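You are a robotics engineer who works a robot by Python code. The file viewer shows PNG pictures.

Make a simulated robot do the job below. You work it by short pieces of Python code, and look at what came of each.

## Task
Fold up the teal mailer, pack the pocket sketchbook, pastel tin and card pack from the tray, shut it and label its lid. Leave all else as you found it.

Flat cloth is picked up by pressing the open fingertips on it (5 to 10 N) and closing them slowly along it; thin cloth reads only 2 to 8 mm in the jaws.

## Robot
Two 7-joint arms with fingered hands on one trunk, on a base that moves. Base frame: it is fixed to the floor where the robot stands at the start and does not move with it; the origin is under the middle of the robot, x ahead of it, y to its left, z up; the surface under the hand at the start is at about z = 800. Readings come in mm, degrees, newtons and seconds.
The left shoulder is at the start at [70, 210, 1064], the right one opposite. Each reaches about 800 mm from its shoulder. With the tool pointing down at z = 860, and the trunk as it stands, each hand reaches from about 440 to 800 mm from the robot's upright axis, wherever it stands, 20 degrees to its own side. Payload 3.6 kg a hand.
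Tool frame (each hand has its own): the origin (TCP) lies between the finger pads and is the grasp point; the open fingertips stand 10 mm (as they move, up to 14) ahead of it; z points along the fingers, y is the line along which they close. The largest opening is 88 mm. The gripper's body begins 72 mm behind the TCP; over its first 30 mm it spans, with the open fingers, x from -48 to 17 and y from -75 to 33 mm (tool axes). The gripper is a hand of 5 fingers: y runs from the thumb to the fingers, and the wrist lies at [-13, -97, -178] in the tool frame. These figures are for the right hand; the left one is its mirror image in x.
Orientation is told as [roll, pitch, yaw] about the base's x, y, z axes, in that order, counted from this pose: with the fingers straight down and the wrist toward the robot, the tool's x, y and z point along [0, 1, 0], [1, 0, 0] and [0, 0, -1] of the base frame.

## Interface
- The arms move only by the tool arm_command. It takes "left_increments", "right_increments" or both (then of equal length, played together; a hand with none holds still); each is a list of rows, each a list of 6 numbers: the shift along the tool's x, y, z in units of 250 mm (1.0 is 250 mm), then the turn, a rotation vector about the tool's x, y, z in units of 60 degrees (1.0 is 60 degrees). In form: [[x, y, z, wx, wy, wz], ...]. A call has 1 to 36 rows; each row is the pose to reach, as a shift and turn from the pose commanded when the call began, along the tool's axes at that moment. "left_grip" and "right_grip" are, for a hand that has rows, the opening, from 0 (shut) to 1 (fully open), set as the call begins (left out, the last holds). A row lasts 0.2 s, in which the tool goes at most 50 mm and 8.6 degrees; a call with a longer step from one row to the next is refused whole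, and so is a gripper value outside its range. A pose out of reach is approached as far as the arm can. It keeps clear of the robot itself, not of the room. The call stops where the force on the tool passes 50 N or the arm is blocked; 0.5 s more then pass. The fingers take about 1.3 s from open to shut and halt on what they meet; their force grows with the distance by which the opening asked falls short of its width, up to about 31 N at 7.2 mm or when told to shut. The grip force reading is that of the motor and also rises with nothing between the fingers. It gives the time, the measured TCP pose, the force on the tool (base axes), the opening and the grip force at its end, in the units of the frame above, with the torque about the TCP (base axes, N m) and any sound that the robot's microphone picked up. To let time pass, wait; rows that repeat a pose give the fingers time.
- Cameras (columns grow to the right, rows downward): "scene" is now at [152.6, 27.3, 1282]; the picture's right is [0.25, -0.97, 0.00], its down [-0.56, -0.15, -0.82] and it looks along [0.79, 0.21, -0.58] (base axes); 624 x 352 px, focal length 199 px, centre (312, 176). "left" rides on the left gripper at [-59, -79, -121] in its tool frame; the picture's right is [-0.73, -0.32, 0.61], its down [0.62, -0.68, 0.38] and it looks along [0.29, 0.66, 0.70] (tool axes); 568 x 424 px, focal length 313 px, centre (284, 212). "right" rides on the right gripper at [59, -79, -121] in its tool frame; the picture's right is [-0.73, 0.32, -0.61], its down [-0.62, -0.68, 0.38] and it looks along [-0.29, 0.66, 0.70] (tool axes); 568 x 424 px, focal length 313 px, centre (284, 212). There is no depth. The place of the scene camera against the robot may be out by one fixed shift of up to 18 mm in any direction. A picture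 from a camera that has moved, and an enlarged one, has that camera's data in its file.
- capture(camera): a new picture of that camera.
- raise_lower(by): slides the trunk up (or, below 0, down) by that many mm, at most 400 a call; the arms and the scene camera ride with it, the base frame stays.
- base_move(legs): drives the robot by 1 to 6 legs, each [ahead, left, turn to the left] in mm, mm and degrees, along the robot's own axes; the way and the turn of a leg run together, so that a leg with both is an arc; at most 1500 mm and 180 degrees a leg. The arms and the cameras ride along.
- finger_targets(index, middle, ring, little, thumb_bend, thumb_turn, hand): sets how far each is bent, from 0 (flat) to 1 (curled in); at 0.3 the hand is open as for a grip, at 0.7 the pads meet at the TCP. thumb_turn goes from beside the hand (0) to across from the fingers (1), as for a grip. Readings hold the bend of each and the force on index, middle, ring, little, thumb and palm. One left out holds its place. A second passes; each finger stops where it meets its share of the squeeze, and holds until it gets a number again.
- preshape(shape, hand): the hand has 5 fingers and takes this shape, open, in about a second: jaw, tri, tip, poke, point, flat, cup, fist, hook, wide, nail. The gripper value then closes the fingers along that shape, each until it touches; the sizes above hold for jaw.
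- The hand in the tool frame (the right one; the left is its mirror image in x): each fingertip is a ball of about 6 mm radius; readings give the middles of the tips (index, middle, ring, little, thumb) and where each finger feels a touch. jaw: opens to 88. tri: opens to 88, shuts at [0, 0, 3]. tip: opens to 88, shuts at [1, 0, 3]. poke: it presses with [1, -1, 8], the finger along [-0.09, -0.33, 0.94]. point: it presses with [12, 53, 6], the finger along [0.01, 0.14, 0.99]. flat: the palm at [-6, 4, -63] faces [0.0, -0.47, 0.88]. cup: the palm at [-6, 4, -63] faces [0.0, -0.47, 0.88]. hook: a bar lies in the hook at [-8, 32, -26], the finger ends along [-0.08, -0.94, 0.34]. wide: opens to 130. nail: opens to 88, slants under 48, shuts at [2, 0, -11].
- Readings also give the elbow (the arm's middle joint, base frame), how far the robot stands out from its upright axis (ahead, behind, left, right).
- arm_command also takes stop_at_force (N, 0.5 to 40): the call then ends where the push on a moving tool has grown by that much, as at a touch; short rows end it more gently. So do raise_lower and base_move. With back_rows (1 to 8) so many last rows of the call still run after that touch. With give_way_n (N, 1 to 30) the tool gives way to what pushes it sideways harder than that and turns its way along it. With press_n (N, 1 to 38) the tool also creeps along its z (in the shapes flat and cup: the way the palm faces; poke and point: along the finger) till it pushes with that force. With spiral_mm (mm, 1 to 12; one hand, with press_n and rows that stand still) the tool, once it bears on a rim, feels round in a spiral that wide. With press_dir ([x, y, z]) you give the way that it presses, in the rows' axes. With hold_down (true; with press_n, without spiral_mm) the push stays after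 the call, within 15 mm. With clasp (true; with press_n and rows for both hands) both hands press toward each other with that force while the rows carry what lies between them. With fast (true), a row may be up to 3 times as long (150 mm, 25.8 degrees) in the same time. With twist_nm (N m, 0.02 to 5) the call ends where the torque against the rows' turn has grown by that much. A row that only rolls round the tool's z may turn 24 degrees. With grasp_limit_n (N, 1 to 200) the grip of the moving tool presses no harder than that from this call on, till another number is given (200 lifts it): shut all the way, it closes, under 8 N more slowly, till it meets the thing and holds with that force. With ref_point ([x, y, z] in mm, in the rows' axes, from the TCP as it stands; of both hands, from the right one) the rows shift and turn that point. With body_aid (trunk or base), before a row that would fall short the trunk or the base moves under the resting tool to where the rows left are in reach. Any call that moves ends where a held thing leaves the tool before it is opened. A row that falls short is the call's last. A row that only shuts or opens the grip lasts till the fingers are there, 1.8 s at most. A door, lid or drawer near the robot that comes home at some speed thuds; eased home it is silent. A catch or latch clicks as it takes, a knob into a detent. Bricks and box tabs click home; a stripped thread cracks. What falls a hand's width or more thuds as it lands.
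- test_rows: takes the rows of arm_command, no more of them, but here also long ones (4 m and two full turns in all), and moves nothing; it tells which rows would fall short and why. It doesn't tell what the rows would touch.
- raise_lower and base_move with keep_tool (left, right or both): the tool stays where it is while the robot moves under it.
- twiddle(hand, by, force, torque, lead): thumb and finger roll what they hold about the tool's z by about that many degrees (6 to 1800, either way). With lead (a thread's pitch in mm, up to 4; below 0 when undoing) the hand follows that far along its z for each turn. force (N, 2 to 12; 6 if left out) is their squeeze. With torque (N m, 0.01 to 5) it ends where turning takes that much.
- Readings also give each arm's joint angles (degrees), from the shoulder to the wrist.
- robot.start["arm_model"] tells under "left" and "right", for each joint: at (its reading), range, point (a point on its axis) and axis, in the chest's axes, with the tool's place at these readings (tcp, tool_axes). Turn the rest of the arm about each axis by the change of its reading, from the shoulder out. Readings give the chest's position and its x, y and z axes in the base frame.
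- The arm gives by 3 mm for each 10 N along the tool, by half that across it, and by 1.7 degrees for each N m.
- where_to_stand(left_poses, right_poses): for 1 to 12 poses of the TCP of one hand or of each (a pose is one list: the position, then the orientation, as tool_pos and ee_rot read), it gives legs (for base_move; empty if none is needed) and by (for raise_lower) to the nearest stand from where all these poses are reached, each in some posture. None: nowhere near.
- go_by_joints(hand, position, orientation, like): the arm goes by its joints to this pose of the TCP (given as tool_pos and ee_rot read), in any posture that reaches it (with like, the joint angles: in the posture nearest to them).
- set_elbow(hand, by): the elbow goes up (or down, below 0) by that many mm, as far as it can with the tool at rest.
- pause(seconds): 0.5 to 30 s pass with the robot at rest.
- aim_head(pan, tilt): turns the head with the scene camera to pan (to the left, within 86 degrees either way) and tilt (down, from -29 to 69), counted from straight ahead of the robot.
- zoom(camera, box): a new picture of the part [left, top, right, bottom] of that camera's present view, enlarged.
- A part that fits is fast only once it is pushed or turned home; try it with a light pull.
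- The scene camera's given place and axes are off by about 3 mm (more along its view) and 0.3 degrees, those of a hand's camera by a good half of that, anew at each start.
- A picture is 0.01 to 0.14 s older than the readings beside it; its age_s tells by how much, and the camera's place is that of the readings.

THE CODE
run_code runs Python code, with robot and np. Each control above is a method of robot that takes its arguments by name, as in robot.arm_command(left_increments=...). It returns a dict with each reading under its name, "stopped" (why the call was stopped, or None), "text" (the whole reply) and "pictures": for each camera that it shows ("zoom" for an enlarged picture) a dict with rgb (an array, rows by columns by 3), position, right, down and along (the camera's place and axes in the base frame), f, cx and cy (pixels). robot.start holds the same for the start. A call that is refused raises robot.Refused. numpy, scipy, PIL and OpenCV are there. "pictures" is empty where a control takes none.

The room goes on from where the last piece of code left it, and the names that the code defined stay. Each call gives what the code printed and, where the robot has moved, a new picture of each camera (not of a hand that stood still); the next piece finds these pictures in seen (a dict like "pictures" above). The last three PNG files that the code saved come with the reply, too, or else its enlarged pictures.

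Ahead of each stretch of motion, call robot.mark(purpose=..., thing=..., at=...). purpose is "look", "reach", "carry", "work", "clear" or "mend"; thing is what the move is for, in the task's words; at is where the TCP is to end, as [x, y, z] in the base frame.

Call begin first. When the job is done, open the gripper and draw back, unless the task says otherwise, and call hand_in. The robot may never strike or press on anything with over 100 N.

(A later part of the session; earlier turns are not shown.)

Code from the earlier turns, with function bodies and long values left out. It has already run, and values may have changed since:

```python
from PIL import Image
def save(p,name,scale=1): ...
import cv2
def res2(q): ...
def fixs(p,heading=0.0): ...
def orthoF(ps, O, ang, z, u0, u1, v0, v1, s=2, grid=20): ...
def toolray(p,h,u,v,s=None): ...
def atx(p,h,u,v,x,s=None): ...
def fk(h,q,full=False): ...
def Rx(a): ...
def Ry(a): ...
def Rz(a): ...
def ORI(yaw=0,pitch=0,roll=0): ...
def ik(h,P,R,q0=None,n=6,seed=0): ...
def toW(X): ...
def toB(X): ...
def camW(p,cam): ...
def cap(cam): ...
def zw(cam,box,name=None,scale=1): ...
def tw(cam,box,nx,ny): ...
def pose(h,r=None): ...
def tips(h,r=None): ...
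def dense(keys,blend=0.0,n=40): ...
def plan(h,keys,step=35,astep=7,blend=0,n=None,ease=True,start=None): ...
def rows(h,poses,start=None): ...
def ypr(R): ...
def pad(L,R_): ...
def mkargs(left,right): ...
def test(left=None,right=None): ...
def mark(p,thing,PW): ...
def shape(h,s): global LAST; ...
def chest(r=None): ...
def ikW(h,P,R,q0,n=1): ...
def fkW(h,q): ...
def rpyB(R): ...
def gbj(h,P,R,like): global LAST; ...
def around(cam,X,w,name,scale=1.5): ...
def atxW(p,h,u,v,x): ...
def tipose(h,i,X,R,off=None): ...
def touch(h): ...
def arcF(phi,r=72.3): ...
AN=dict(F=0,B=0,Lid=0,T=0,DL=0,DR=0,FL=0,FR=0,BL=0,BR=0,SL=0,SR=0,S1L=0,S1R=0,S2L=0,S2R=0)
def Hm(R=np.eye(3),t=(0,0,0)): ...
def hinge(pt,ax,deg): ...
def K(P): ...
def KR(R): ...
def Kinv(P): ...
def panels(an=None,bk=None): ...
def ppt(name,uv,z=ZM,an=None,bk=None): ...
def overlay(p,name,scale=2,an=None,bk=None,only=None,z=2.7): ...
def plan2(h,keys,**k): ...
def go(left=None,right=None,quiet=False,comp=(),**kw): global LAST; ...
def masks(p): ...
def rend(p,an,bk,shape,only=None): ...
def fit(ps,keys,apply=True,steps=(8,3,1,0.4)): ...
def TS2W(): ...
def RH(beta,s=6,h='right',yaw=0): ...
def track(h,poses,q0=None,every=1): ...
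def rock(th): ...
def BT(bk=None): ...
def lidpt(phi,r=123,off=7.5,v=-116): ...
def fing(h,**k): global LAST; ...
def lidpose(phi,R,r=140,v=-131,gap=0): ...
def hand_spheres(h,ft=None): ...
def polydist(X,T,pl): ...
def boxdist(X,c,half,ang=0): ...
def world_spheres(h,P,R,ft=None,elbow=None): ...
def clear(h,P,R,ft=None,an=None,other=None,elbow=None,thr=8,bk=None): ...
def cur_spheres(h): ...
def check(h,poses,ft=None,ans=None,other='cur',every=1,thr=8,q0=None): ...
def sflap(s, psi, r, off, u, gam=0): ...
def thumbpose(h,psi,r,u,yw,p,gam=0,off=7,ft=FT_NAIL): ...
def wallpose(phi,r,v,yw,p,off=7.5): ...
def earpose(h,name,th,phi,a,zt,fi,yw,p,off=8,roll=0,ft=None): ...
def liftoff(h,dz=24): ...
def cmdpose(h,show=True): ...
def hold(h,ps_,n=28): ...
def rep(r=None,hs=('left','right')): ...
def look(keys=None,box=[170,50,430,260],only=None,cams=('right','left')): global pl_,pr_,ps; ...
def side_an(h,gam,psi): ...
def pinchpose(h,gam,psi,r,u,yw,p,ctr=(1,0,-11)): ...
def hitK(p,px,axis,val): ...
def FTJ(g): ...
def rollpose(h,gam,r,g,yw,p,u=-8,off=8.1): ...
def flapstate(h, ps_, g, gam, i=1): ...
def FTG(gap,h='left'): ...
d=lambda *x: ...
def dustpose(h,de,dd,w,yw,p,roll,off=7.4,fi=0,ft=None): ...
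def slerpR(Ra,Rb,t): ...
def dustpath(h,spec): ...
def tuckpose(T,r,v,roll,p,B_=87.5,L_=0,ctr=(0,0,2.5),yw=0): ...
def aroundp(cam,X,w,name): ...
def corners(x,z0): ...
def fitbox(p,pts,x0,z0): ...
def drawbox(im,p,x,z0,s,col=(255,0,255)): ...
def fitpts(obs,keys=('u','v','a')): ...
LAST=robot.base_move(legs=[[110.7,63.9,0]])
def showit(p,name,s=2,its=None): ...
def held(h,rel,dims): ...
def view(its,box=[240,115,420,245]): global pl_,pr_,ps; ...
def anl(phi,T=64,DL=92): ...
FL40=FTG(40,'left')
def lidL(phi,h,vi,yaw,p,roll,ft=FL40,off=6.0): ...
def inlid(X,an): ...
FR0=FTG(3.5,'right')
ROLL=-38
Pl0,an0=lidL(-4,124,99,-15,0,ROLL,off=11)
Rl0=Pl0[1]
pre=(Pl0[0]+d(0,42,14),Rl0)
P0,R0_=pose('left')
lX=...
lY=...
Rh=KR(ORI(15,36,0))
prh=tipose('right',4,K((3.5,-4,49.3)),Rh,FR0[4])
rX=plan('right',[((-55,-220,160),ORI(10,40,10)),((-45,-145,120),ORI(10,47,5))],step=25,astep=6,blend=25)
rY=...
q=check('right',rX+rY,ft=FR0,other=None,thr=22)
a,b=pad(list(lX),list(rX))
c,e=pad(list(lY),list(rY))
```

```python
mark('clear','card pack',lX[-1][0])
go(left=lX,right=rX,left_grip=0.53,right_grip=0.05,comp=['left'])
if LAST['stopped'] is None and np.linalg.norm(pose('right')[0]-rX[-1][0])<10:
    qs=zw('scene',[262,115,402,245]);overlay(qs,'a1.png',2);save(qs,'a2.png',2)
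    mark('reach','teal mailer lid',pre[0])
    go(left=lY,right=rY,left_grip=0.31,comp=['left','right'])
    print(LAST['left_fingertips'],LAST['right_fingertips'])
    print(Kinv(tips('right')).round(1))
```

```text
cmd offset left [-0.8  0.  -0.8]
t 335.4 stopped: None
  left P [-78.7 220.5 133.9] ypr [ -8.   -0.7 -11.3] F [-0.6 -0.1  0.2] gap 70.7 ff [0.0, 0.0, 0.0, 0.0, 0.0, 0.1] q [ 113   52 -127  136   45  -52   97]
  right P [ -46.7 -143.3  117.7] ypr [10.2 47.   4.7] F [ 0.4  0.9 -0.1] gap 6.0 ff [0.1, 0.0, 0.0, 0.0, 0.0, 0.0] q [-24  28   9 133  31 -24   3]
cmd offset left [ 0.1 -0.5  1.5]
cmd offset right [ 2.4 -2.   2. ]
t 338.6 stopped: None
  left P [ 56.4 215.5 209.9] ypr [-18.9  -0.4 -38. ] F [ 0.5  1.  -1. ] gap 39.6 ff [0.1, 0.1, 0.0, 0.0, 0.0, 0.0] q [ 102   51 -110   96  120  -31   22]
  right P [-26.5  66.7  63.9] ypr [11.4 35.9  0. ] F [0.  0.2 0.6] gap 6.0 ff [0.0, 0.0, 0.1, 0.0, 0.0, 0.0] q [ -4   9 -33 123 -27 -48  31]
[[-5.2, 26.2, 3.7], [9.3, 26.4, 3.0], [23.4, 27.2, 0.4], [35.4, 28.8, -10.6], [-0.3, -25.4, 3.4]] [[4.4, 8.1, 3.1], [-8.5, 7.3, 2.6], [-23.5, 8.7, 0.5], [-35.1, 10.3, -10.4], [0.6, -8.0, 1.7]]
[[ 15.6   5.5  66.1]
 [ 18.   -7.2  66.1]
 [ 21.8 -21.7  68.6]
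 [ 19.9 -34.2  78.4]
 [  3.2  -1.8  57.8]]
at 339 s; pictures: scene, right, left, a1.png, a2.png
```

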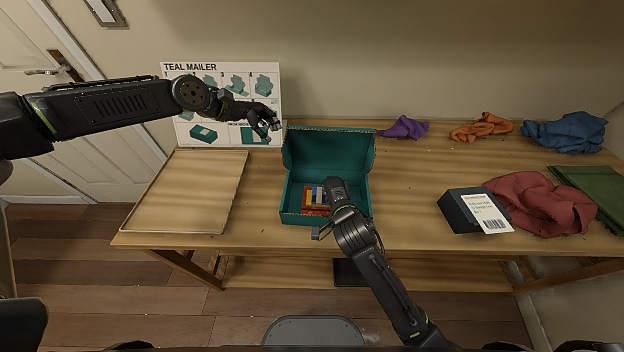

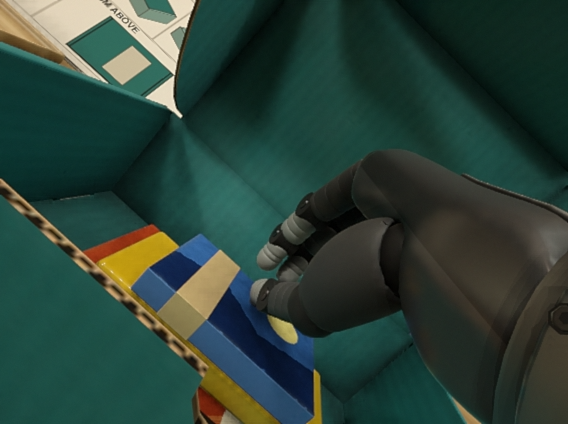

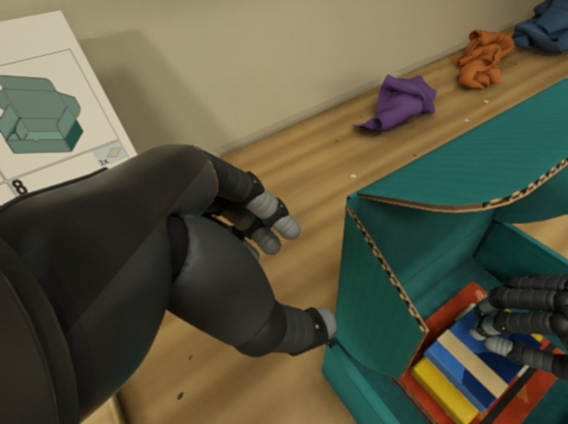

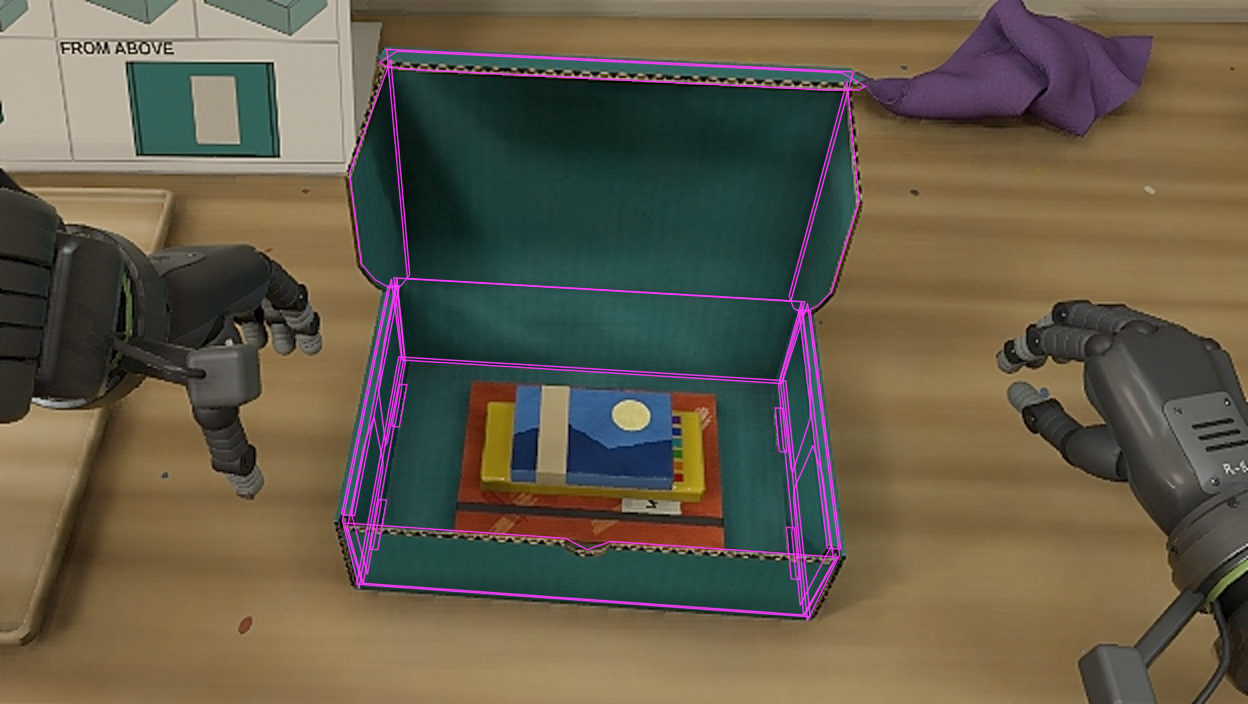

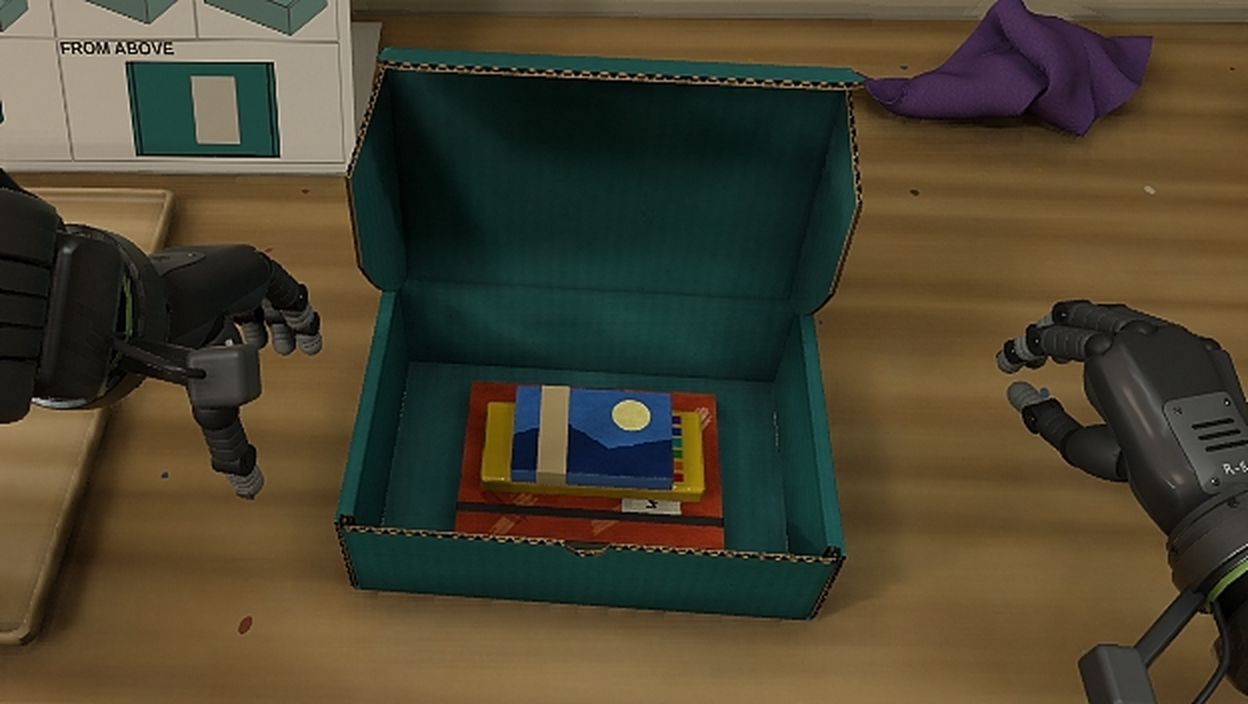

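```python
look(box=[240,115,420,245])
```

```text
at 339 s; pictures: z1.png, z2.png, z3.png
```

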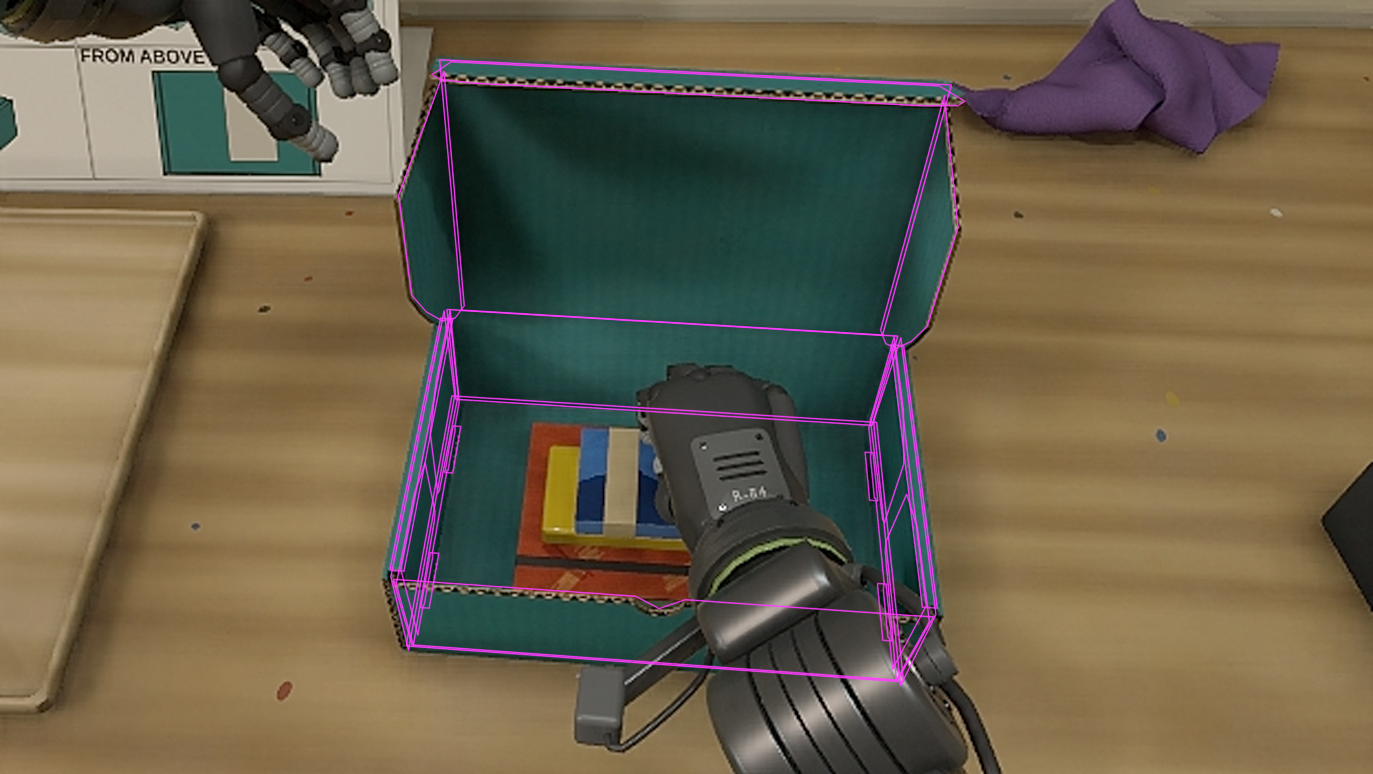

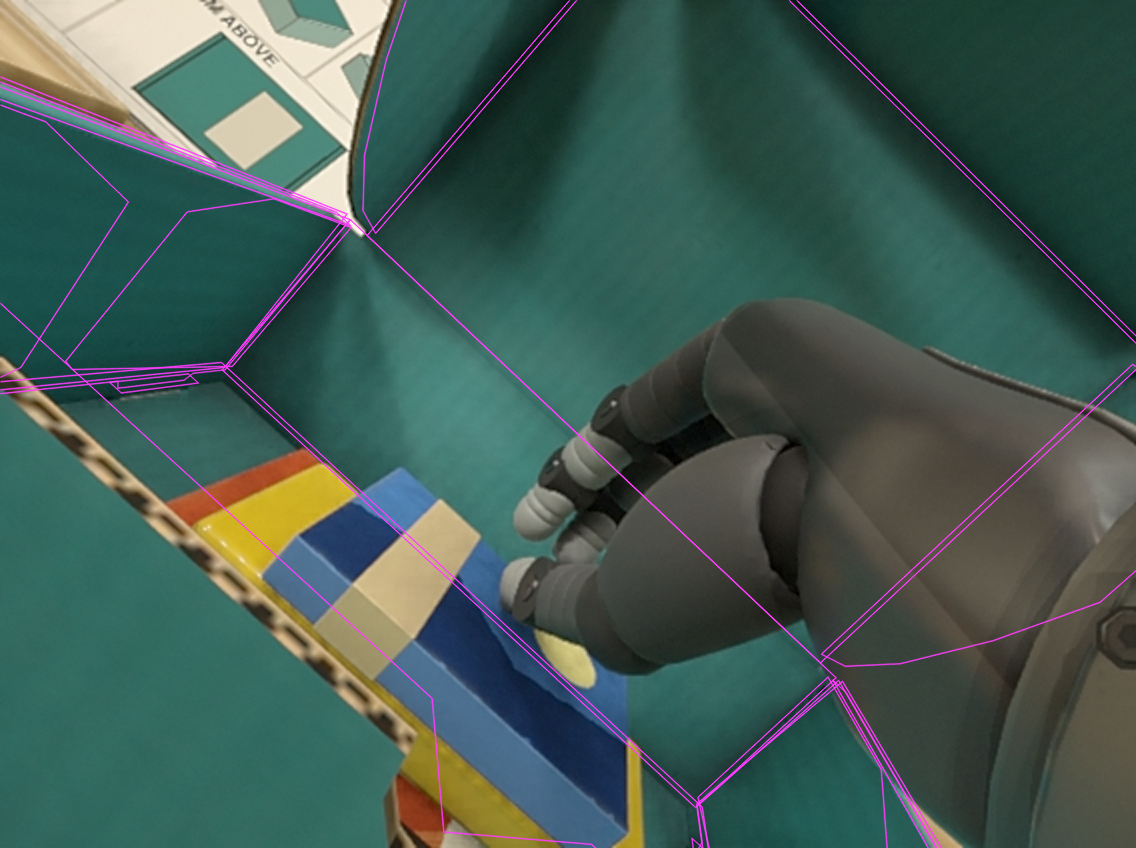

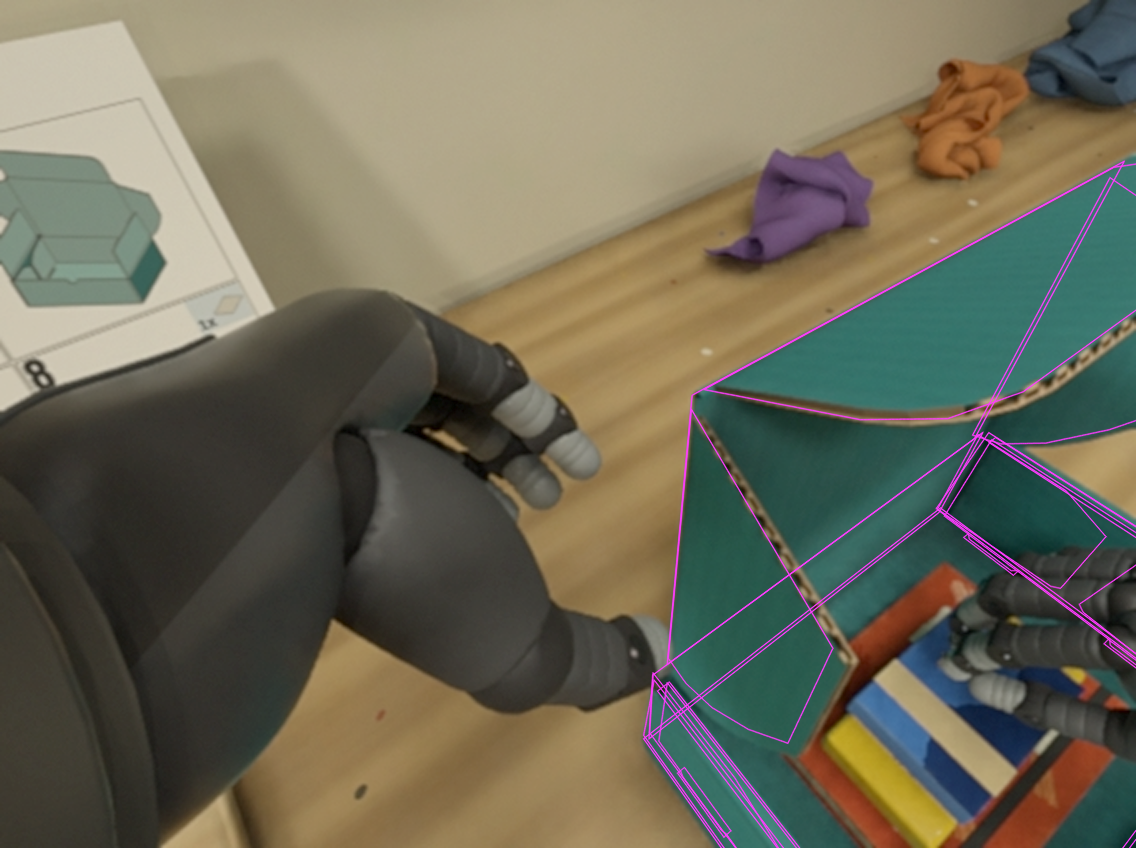

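```python
FL40=np.array(LAST['left_fingertips'])
P0,R0_=pose('right')
mark('work','teal mailer lid',lidL(36,109,97,-15,17,ROLL,FL40)[0][0])
go(right=[(P0+[0,0,-4],R0_)]+[(P0+[0,0,-8],R0_)]*4,press_n=12,press_dir=[float(x) for x in R0_.T@np.array([0,0,-1.])],hold_down=True)
print(Kinv(tips('right')[4]).round(1),LAST.get('right_touch'))
hh=lambda f: np.interp(f,[-4,10,25,42,55,65],[124,121,115,106,92,85]);pp=lambda f: np.interp(f,[-4,10,25,42,55,65],[0,5,12,20,22,20])
app=plan('left',[lidL(-4,124,97,-15,0,ROLL,FL40,off=11)[0]],step=16)
arc=[lidL(f,hh(f),97,-15,pp(f),ROLL,FL40)[0] for f in (-4,-1,2,6,10,15,20,24,28,32,35,37)]
test(left=app+arc)
if LAST['right_wrist_force'][2]>8:
    go(left=app+arc,comp=['left']);rep(hs=['right'])
    print(LAST.get('left_touch'))
    AN.update(anl(36,DL=97));look(box=[240,115,420,245])
```

```text
t 340.2 stopped: None
  right P [-27.2  65.5  52. ] ypr [11.5 36.5  0.1] F [ 1.  -0.2 13.6] gap 5.1 ff [0.1, 0.0, 0.1, 0.1, 14.1, 0.0] q [ -5   9 -32 121 -28 -45  32]
   > right_still pressing with: 12
[ 7.8 -1.1 52. ] [None, None, None, None, [4.0, -1.9, 7.5]]
TEST every row is in reach
left fingertips at the last pose, as now bent (base frame): [[659.0, 348.0, 966.0], [667.0, 357.0, 960.0], [677.0, 367.0, 955.0], [687.0, 380.0, 957.0], [621.0, 379.0, 949.0]]
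cmd offset left [0.3 0.8 1.5]
t 344.2 stopped: None
  left P [-32.  179.6 159.5] ypr [-19.   17.6 -33.5] F [0.6 0.4 2.1] gap 39.6 ff [1.8, 0.7, 0.0, 0.1, 0.2, 0.0] q [  85   61 -104  124   32  -20   87]
   > right_still pressing with: 12
t 344.2 stopped: None
  right P [-29.1  66.1  58.7] ypr [11.5 36.   0.1] F [-2.2  0.5  9.8] gap 6.8 ff [0.1, 0.0, 0.1, 0.0, 10.3, 0.0] q [ -4   9 -32 122 -27 -47  31]
   > right_still pressing with: 12
[[-4.7, 20.8, 5.8], [9.5, 21.2, 4.5], None, None, None]
at 344 s; pictures: scene, right, left, z1.png, z2.png, z3.png
```

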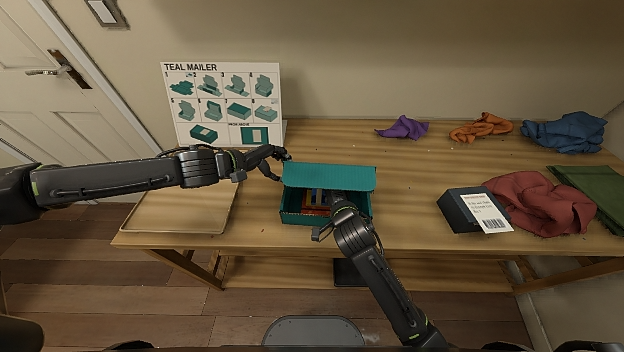

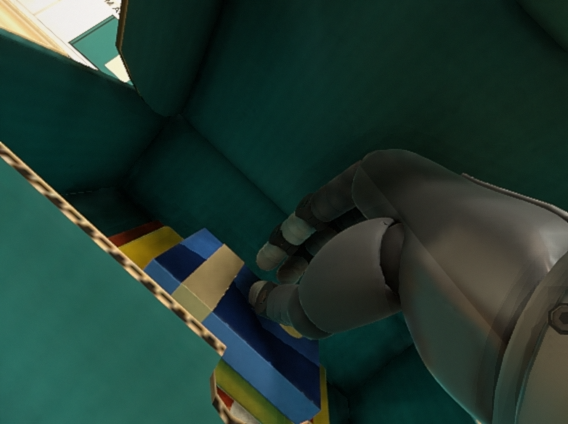

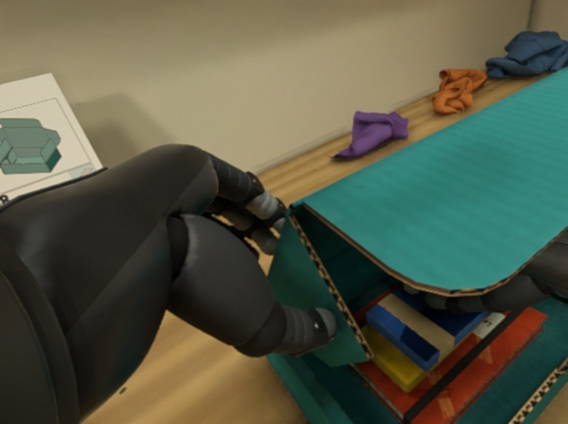

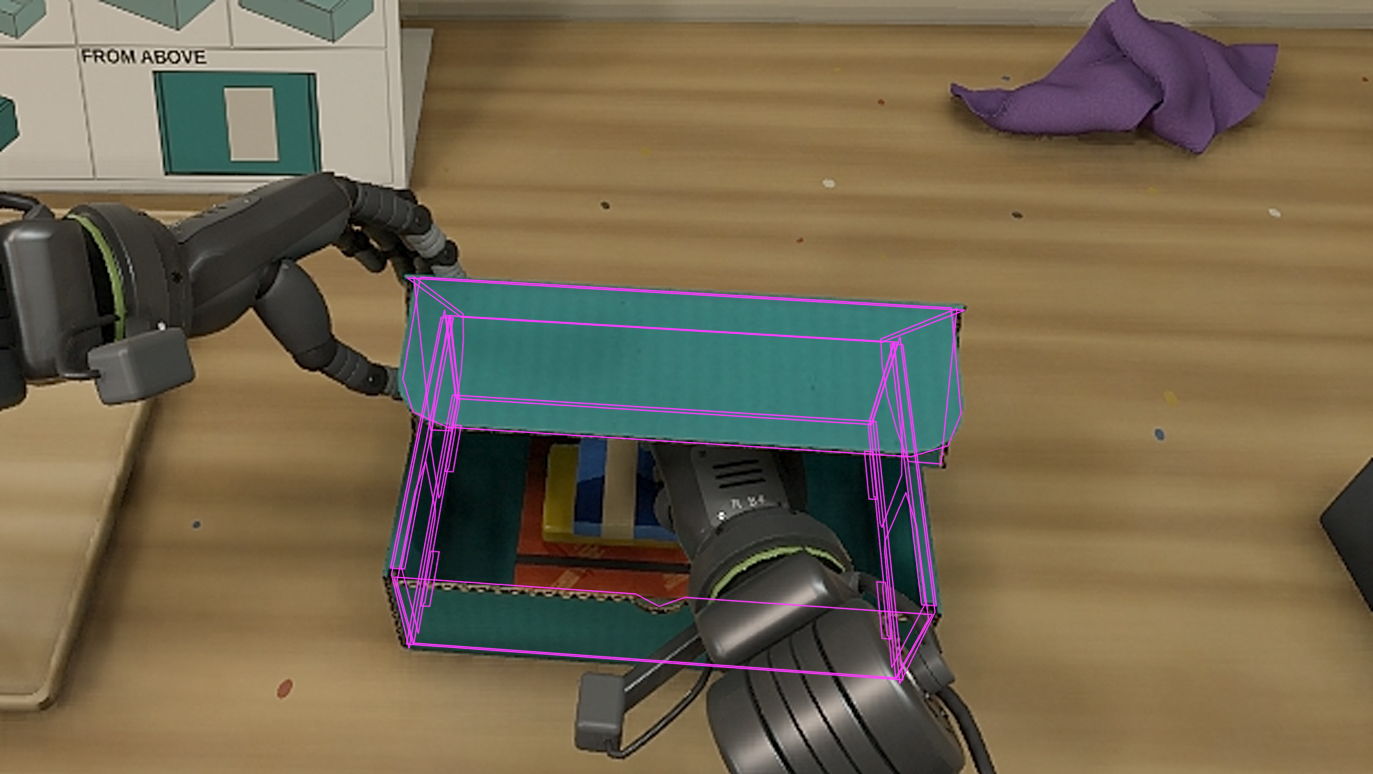

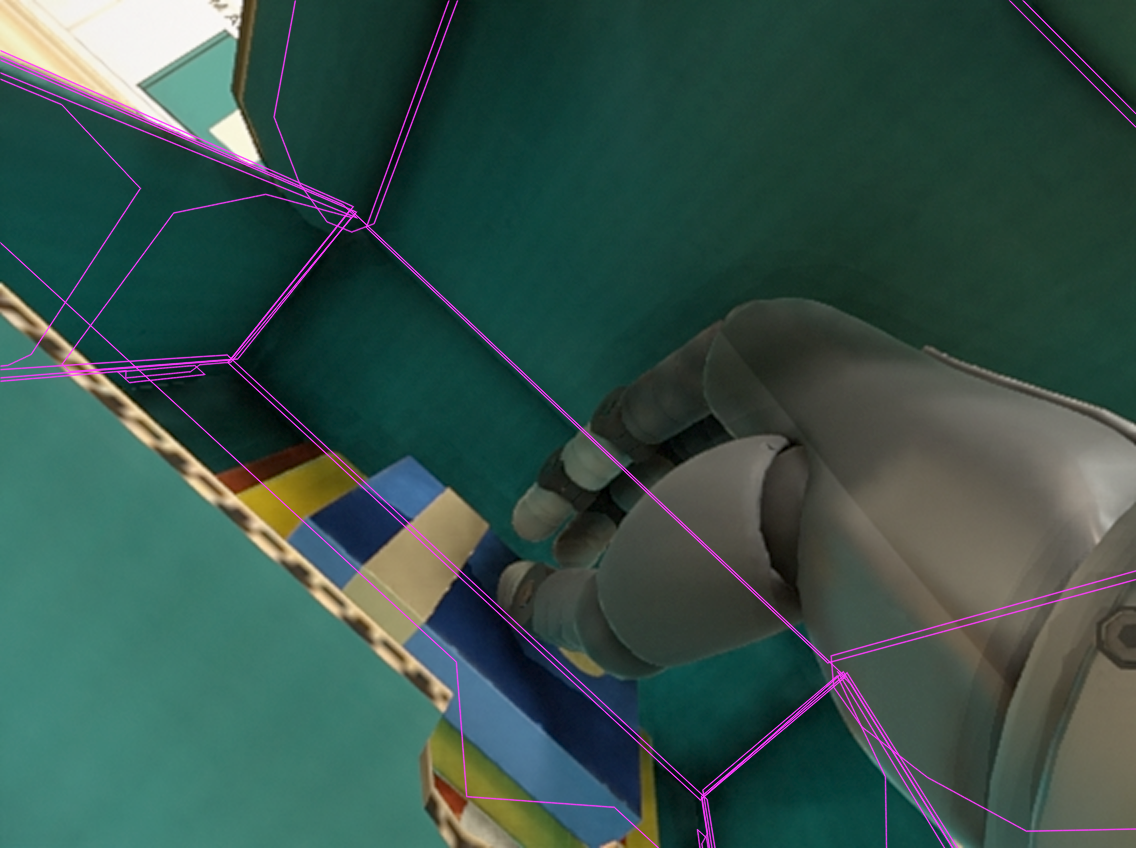

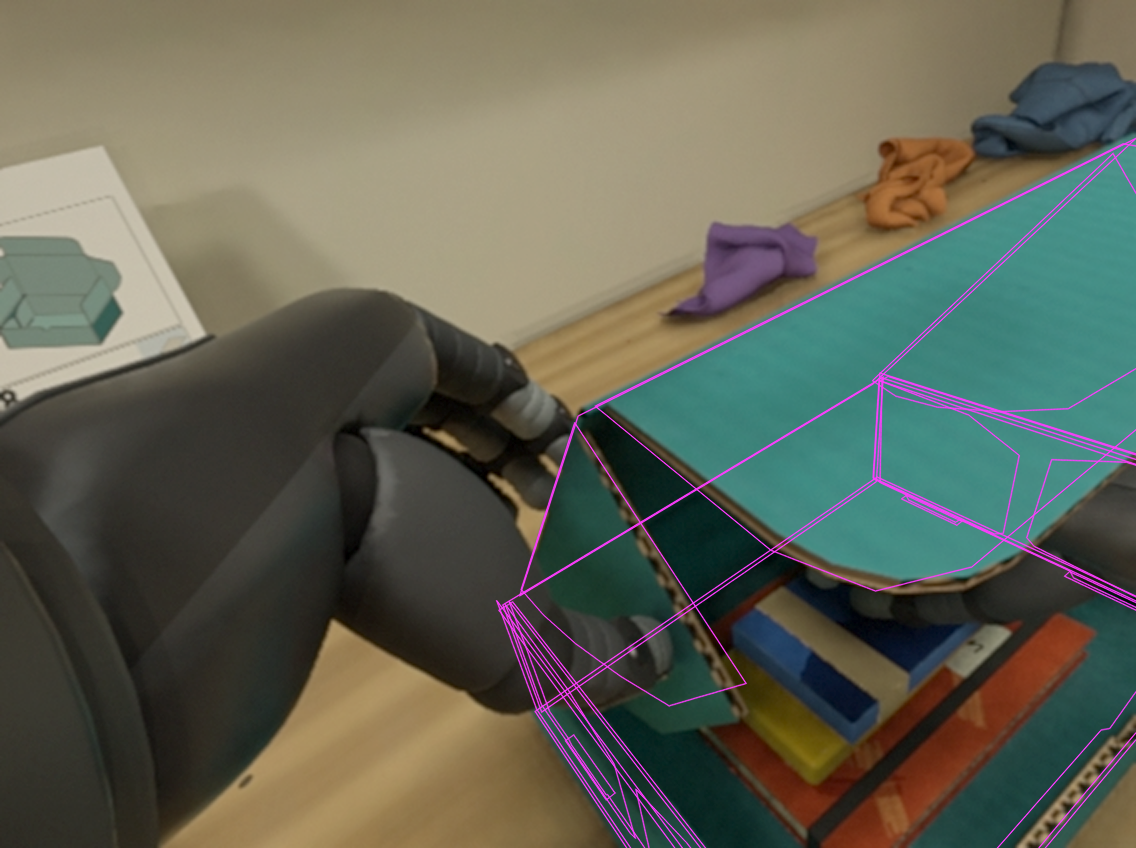

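```python
FR52=FTG(52,'right')
def tuckR(phi,T,r,v,yaw,p,off=6.8,ft=FR52):
    an=anl(phi,T=T,DL=89);X=ppt('T',(305.5+r,v),-off,an);R=KR(ORI(yaw,p,0))
    return (X-R@ft[4],R),an
P0,R0_=pose('right');print(Kinv(P0),LAST['chest position'],toW(LAST['chest position']))
for yaw in (10,0,-10):
    print('yaw',yaw)
    ex=[(K((4,0,72)),R0_),(K((-25,5,94)),KR(ORI(12,44,0))),(K((-75,15,104)),KR(ORI(yaw,52,0))),(K((-122,25,112)),KR(ORI(yaw,55,0)))]
    q=check('right',ex,ft=FR0,ans=[anl(37)]*4,other=None,thr=25)
    seq=[tuckR(57,64,46,25,yaw,52,off=20),tuckR(57,64,46,25,yaw,52),tuckR(57,110,46,25,yaw,55),tuckR(70,110,39,25,yaw,55)]
    check('right',[s[0] for s in seq],ft=FR52,ans=[s[1] for s in seq],other=None,thr=12,q0=q)
```

```text
[ 6.02006485 -1.66382378 58.7       ] [163.1, 409.8, 1162.9] [-504.28399134   98.98165777  362.9       ]
yaw 10
0 [-31.  68.  72.] q [ -1  13 -37 124 -28 -52  37]  ['Lid-palm 19', 'Lid-f1 22', 'Lid-f2 22', 'T-flange 23']
1 [-60.  75.  94.] q [ -7  12 -41 128 -46 -49  46]  ['T-palm 16', 'T-f1 20', 'T-f0 21']
2 [-109.   88.  104.] q [-14  14 -48 130 -71 -47  61]  ['F-tip4 15', 'F-th 15', 'T-f1 24']
3 [-155.  101.  112.] q [-20  14 -54 131 -85 -49  68]  []
0 [-116.  101.  179.] q [-13   5 -50 139 -61 -53  39]  []
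1 [-109.  100.  168.] q [-12   6 -50 137 -62 -52  42]  ['T-tip4 0', 'T-th 9']
2 [-85.  99. 142.] q [ -9  10 -48 130 -66 -48  54]  ['Lid-tip0 10', 'Lid-tip1 12', 'T-tip4 0', 'T-th 11']
3 [-91.  99. 115.] q [-10  12 -49 127 -72 -47  63]  ['F-tip4 8', 'F-th 9', 'T-tip4 0', 'T-th 11']
yaw 0
0 [-31.  68.  72.] q [ -1  13 -37 124 -28 -52  37]  ['Lid-palm 19', 'Lid-f1 22', 'Lid-f2 22', 'T-flange 23']
1 [-60.  75.  94.] q [ -7  12 -41 128 -46 -49  46]  ['T-palm 16', 'T-f1 20', 'T-f0 21']
2 [-109.   88.  104.] q [-17   5 -49 125 -82 -53  63]  ['F-tip4 15', 'F-th 15']
3 [-155.  101.  112.] q [-23   6 -55 126 -95 -54  70]  []
0 [-116.   98.  179.] q [-15  -2 -53 135 -76 -57  44]  []
1 [-109.   97.  168.] q [-14  -1 -52 133 -76 -56  47]  ['T-tip4 0', 'T-th 9']
2 [-85.  96. 142.] q [-11   2 -49 126 -78 -54  57]  ['Lid-tip0 11', 'Lid-tip1 11', 'Lid-tip2 11', 'T-tip4 0', 'T-th 12']
3 [-91.  96. 115.] q [-13   4 -49 123 -83 -53  65]  ['F-tip4 8', 'F-th 9', 'T-tip4 -0', 'T-th 11']
yaw -10
0 [-31.  68.  72.] q [ -1  13 -37 124 -28 -52  37]  ['Lid-palm 19', 'Lid-f1 22', 'Lid-f2 22', 'T-flange 23']
1 [-60.  75.  94.] q [ -7  12 -41 128 -46 -49  46]  ['T-palm 16', 'T-f1 20', 'T-f0 21']
2 [-109.   88.  104.] q [-18  -3 -49 120 -92 -59  66]  ['F-th 15', 'F-tip4 15']
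3 [-155.  101.  112.] q [ -24   -2  -55  121 -104  -60   72]  []
0 [-117.   95.  179.] q [-16  -8 -54 129 -89 -62  49]  []
1 [-110.   94.  168.] q [-16  -8 -53 128 -88 -61  52]  ['T-tip4 0', 'T-th 9']
2 [-86.  93. 142.] q [-12  -5 -49 121 -90 -59  61]  ['Lid-tip2 9', 'Lid-tip1 10', 'Lid-tip3 11', 'T-tip4 0', 'T-tip2 10', 'T-th 11']
3 [-91.  93. 115.] q [-14  -3 -49 118 -93 -59  67]  ['F-tip4 8', 'F-th 9', 'T-tip4 -0', 'T-th 11']
at 344 s; pictures: none, as the robot has not moved
```

```python
P0,R0_=pose('right')
rZ=[(P0+[0,0,4],R0_)]+plan('right',[(K((2,0,73)),R0_),(K((-25,3,94)),KR(ORI(12,45,0))),(K((-75,8,106)),KR(ORI(5,53,0))),(K((-135,12,116)),KR(ORI(2,55,0)))],step=24,astep=6,blend=12,start=(P0+[0,0,4],R0_))
check('right',rZ,ft=FR0,ans=[anl(37)]*len(rZ),other='cur',thr=20)
t=test(right=rZ)
if 'every row' in t['text']:
    mark('clear','teal mailer',rZ[-1][0])
    go(right=rZ,comp=['right']);rep(hs=['left'])
    look(box=[240,115,420,245])
```

```text
0 [-29.  66.  63.] q [  0  14 -37 123 -29 -51  39]  []
1 [-35.  68.  73.] q [ -2  13 -37 125 -30 -51  38]  []
2 [-51.  71.  87.] q [ -5  13 -39 127 -40 -49  44]  []
3 [-71.  75.  97.] q [ -9  13 -42 128 -54 -48  51]  ['T-palm 13', 'T-f1 16', 'T-f0 17']
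4 [-93.  78. 102.] q [-13  11 -45 129 -67 -48  58]  ['F-th 15', 'T-f1 13', 'T-palm 14', 'T-f2 15']
5 [-114.   82.  107.] q [-17  11 -48 129 -78 -50  64]  ['F-tip4 18', 'F-th 20']
6 [-137.   84.  111.] q [-20  10 -51 130 -85 -51  66]  []
7 [-159.   87.  114.] q [-24  10 -54 130 -92 -52  69]  []
8 [-169.   89.  116.] q [-25  10 -55 131 -95 -53  70]  []
TEST every row is in reach
right fingertips at the last pose, as now bent (base frame): [[495.0, 318.0, 917.0], [491.0, 305.0, 917.0], [485.0, 292.0, 919.0], [475.0, 283.0, 926.0], [483.0, 317.0, 902.0]]
cmd offset right [ 2.3 -0.  -4.2]
t 346.5 stopped: None
  right P [-167.4   88.3  115.7] ypr [-1.9 55.2  0.1] F [-0.   0.5  1.4] gap 4.9 ff [0.0, 0.1, 0.0, 0.0, 0.0, 0.1] q [-21  13 -58 131 -92 -58  69]
t 346.5 stopped: None
  left P [-31.5 180.3 157.8] ypr [-19.1  17.3 -33.5] F [1.2 1.1 1.9] gap 39.9 ff [1.2, 0.6, 0.1, 0.0, 0.2, 0.0] q [  85   61 -104  124   32  -20   87]
at 347 s; pictures: scene, right, z1.png, z2.png, z3.png
```

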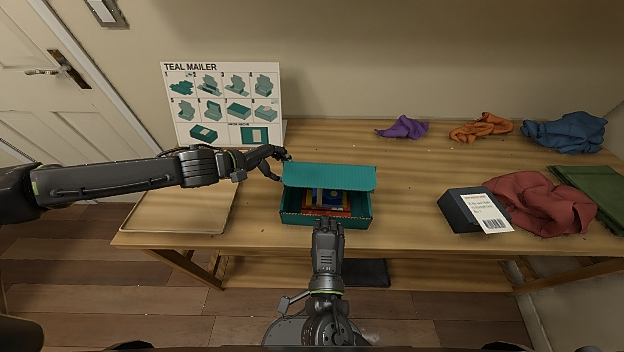

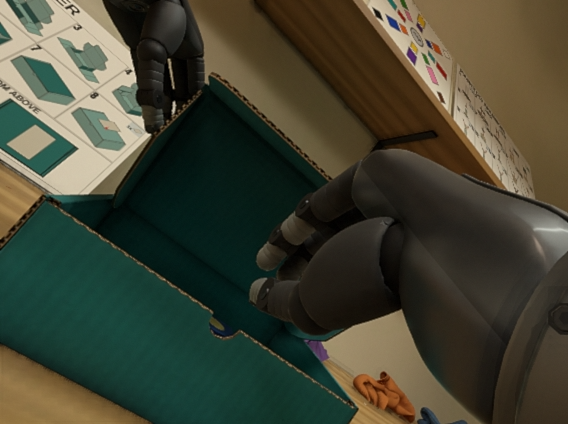

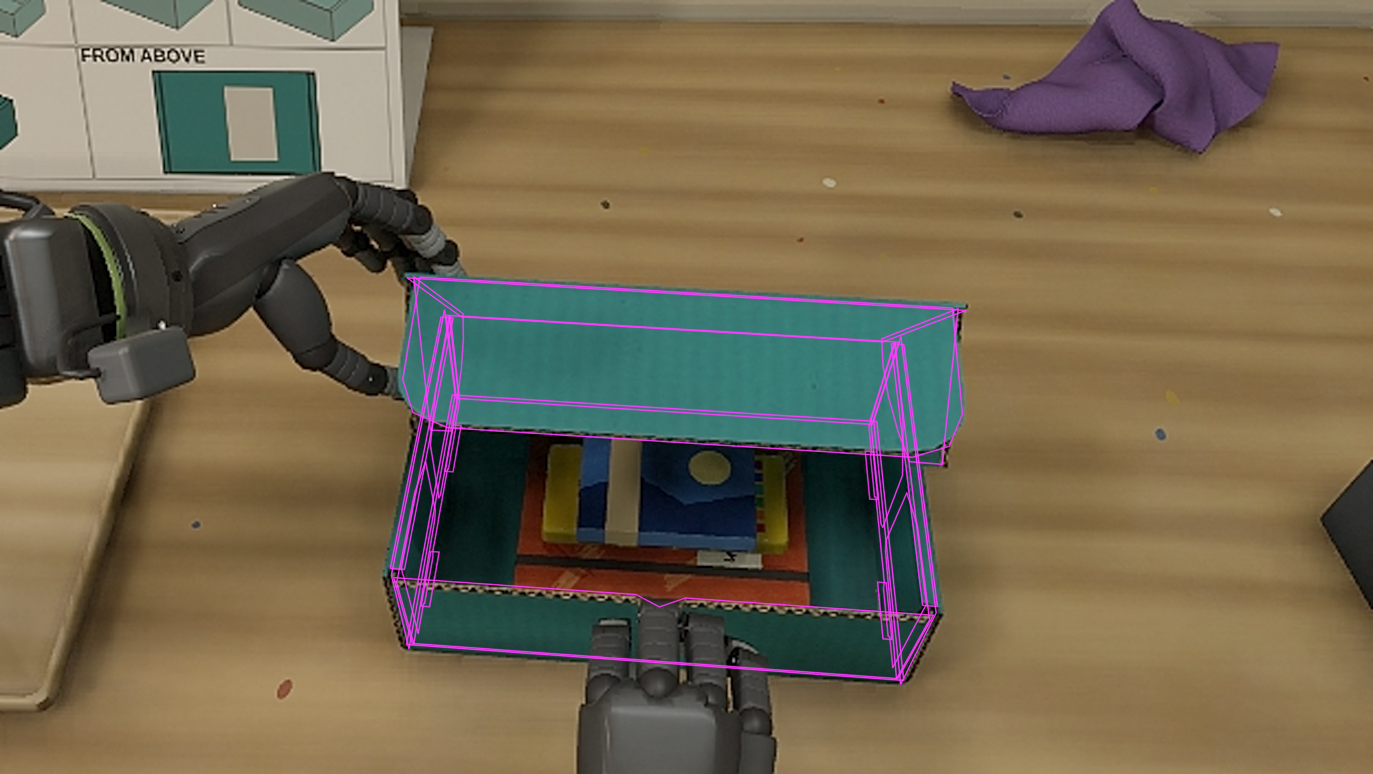

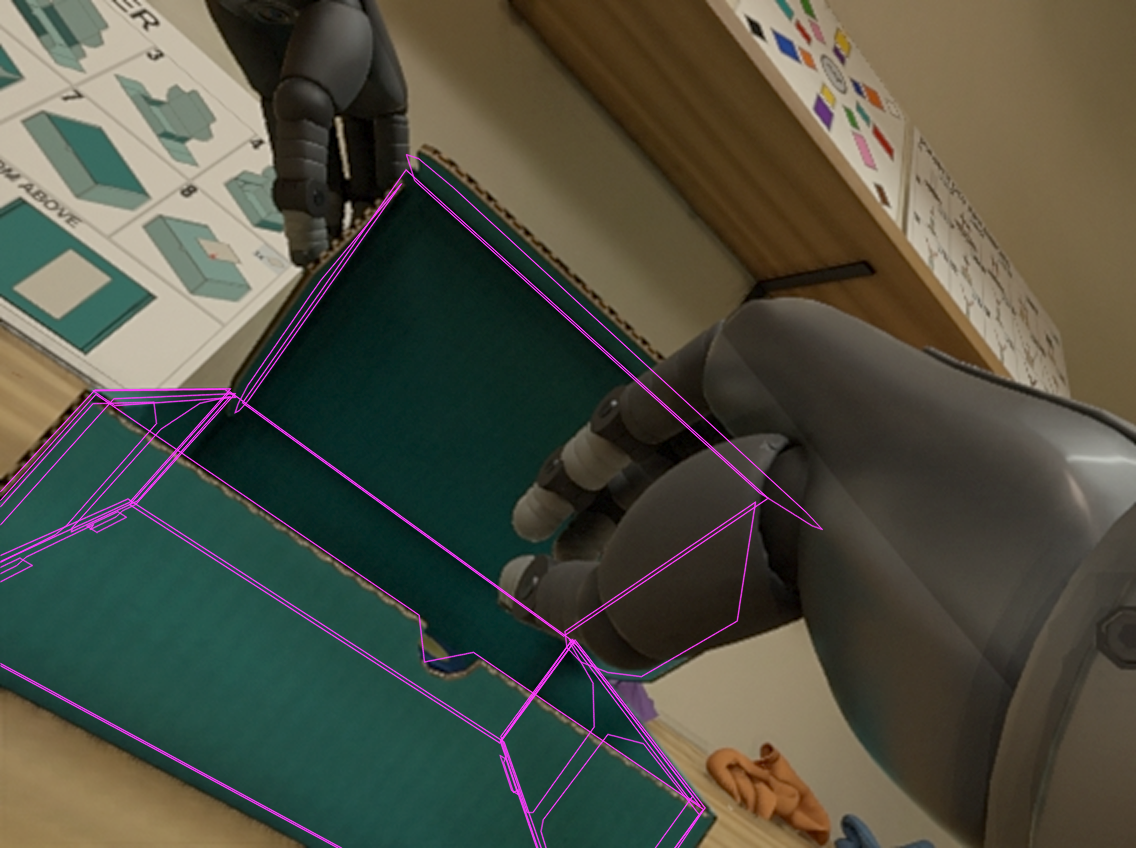

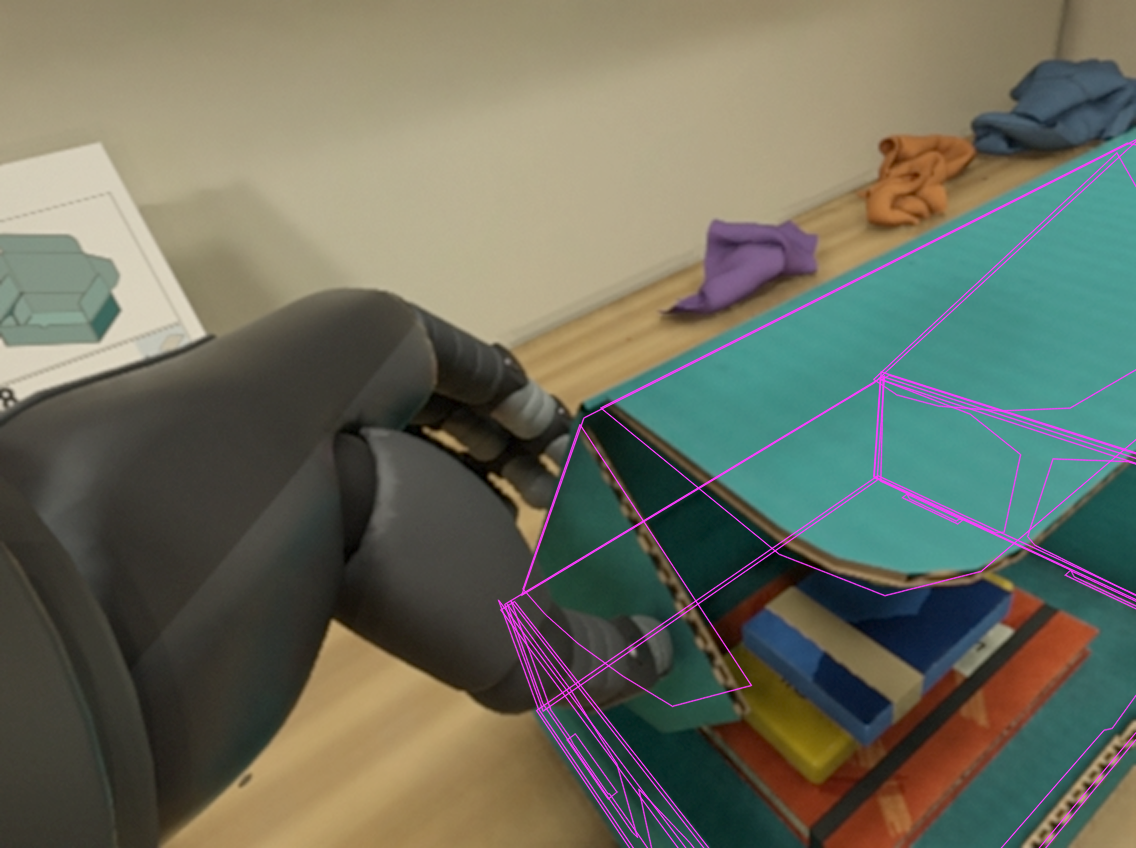

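```python
def zoomg(cam,box,name,g=0.6,s=2):
    p=zw(cam,box);im=cv2.resize(np.ascontiguousarray(p['rgb']),None,fx=s,fy=s,interpolation=cv2.INTER_CUBIC)
    Image.fromarray(np.clip(255*(im/255.)**g,0,255).astype(np.uint8)).save(name);return p
zoomg('right',[265,300,365,375],'a1.png');zoomg('right',[70,150,170,225],'a2.png');zoomg('scene',[345,165,395,215],'a3.png')
```

```text
at 347 s; pictures: a1.png, a2.png, a3.png
```

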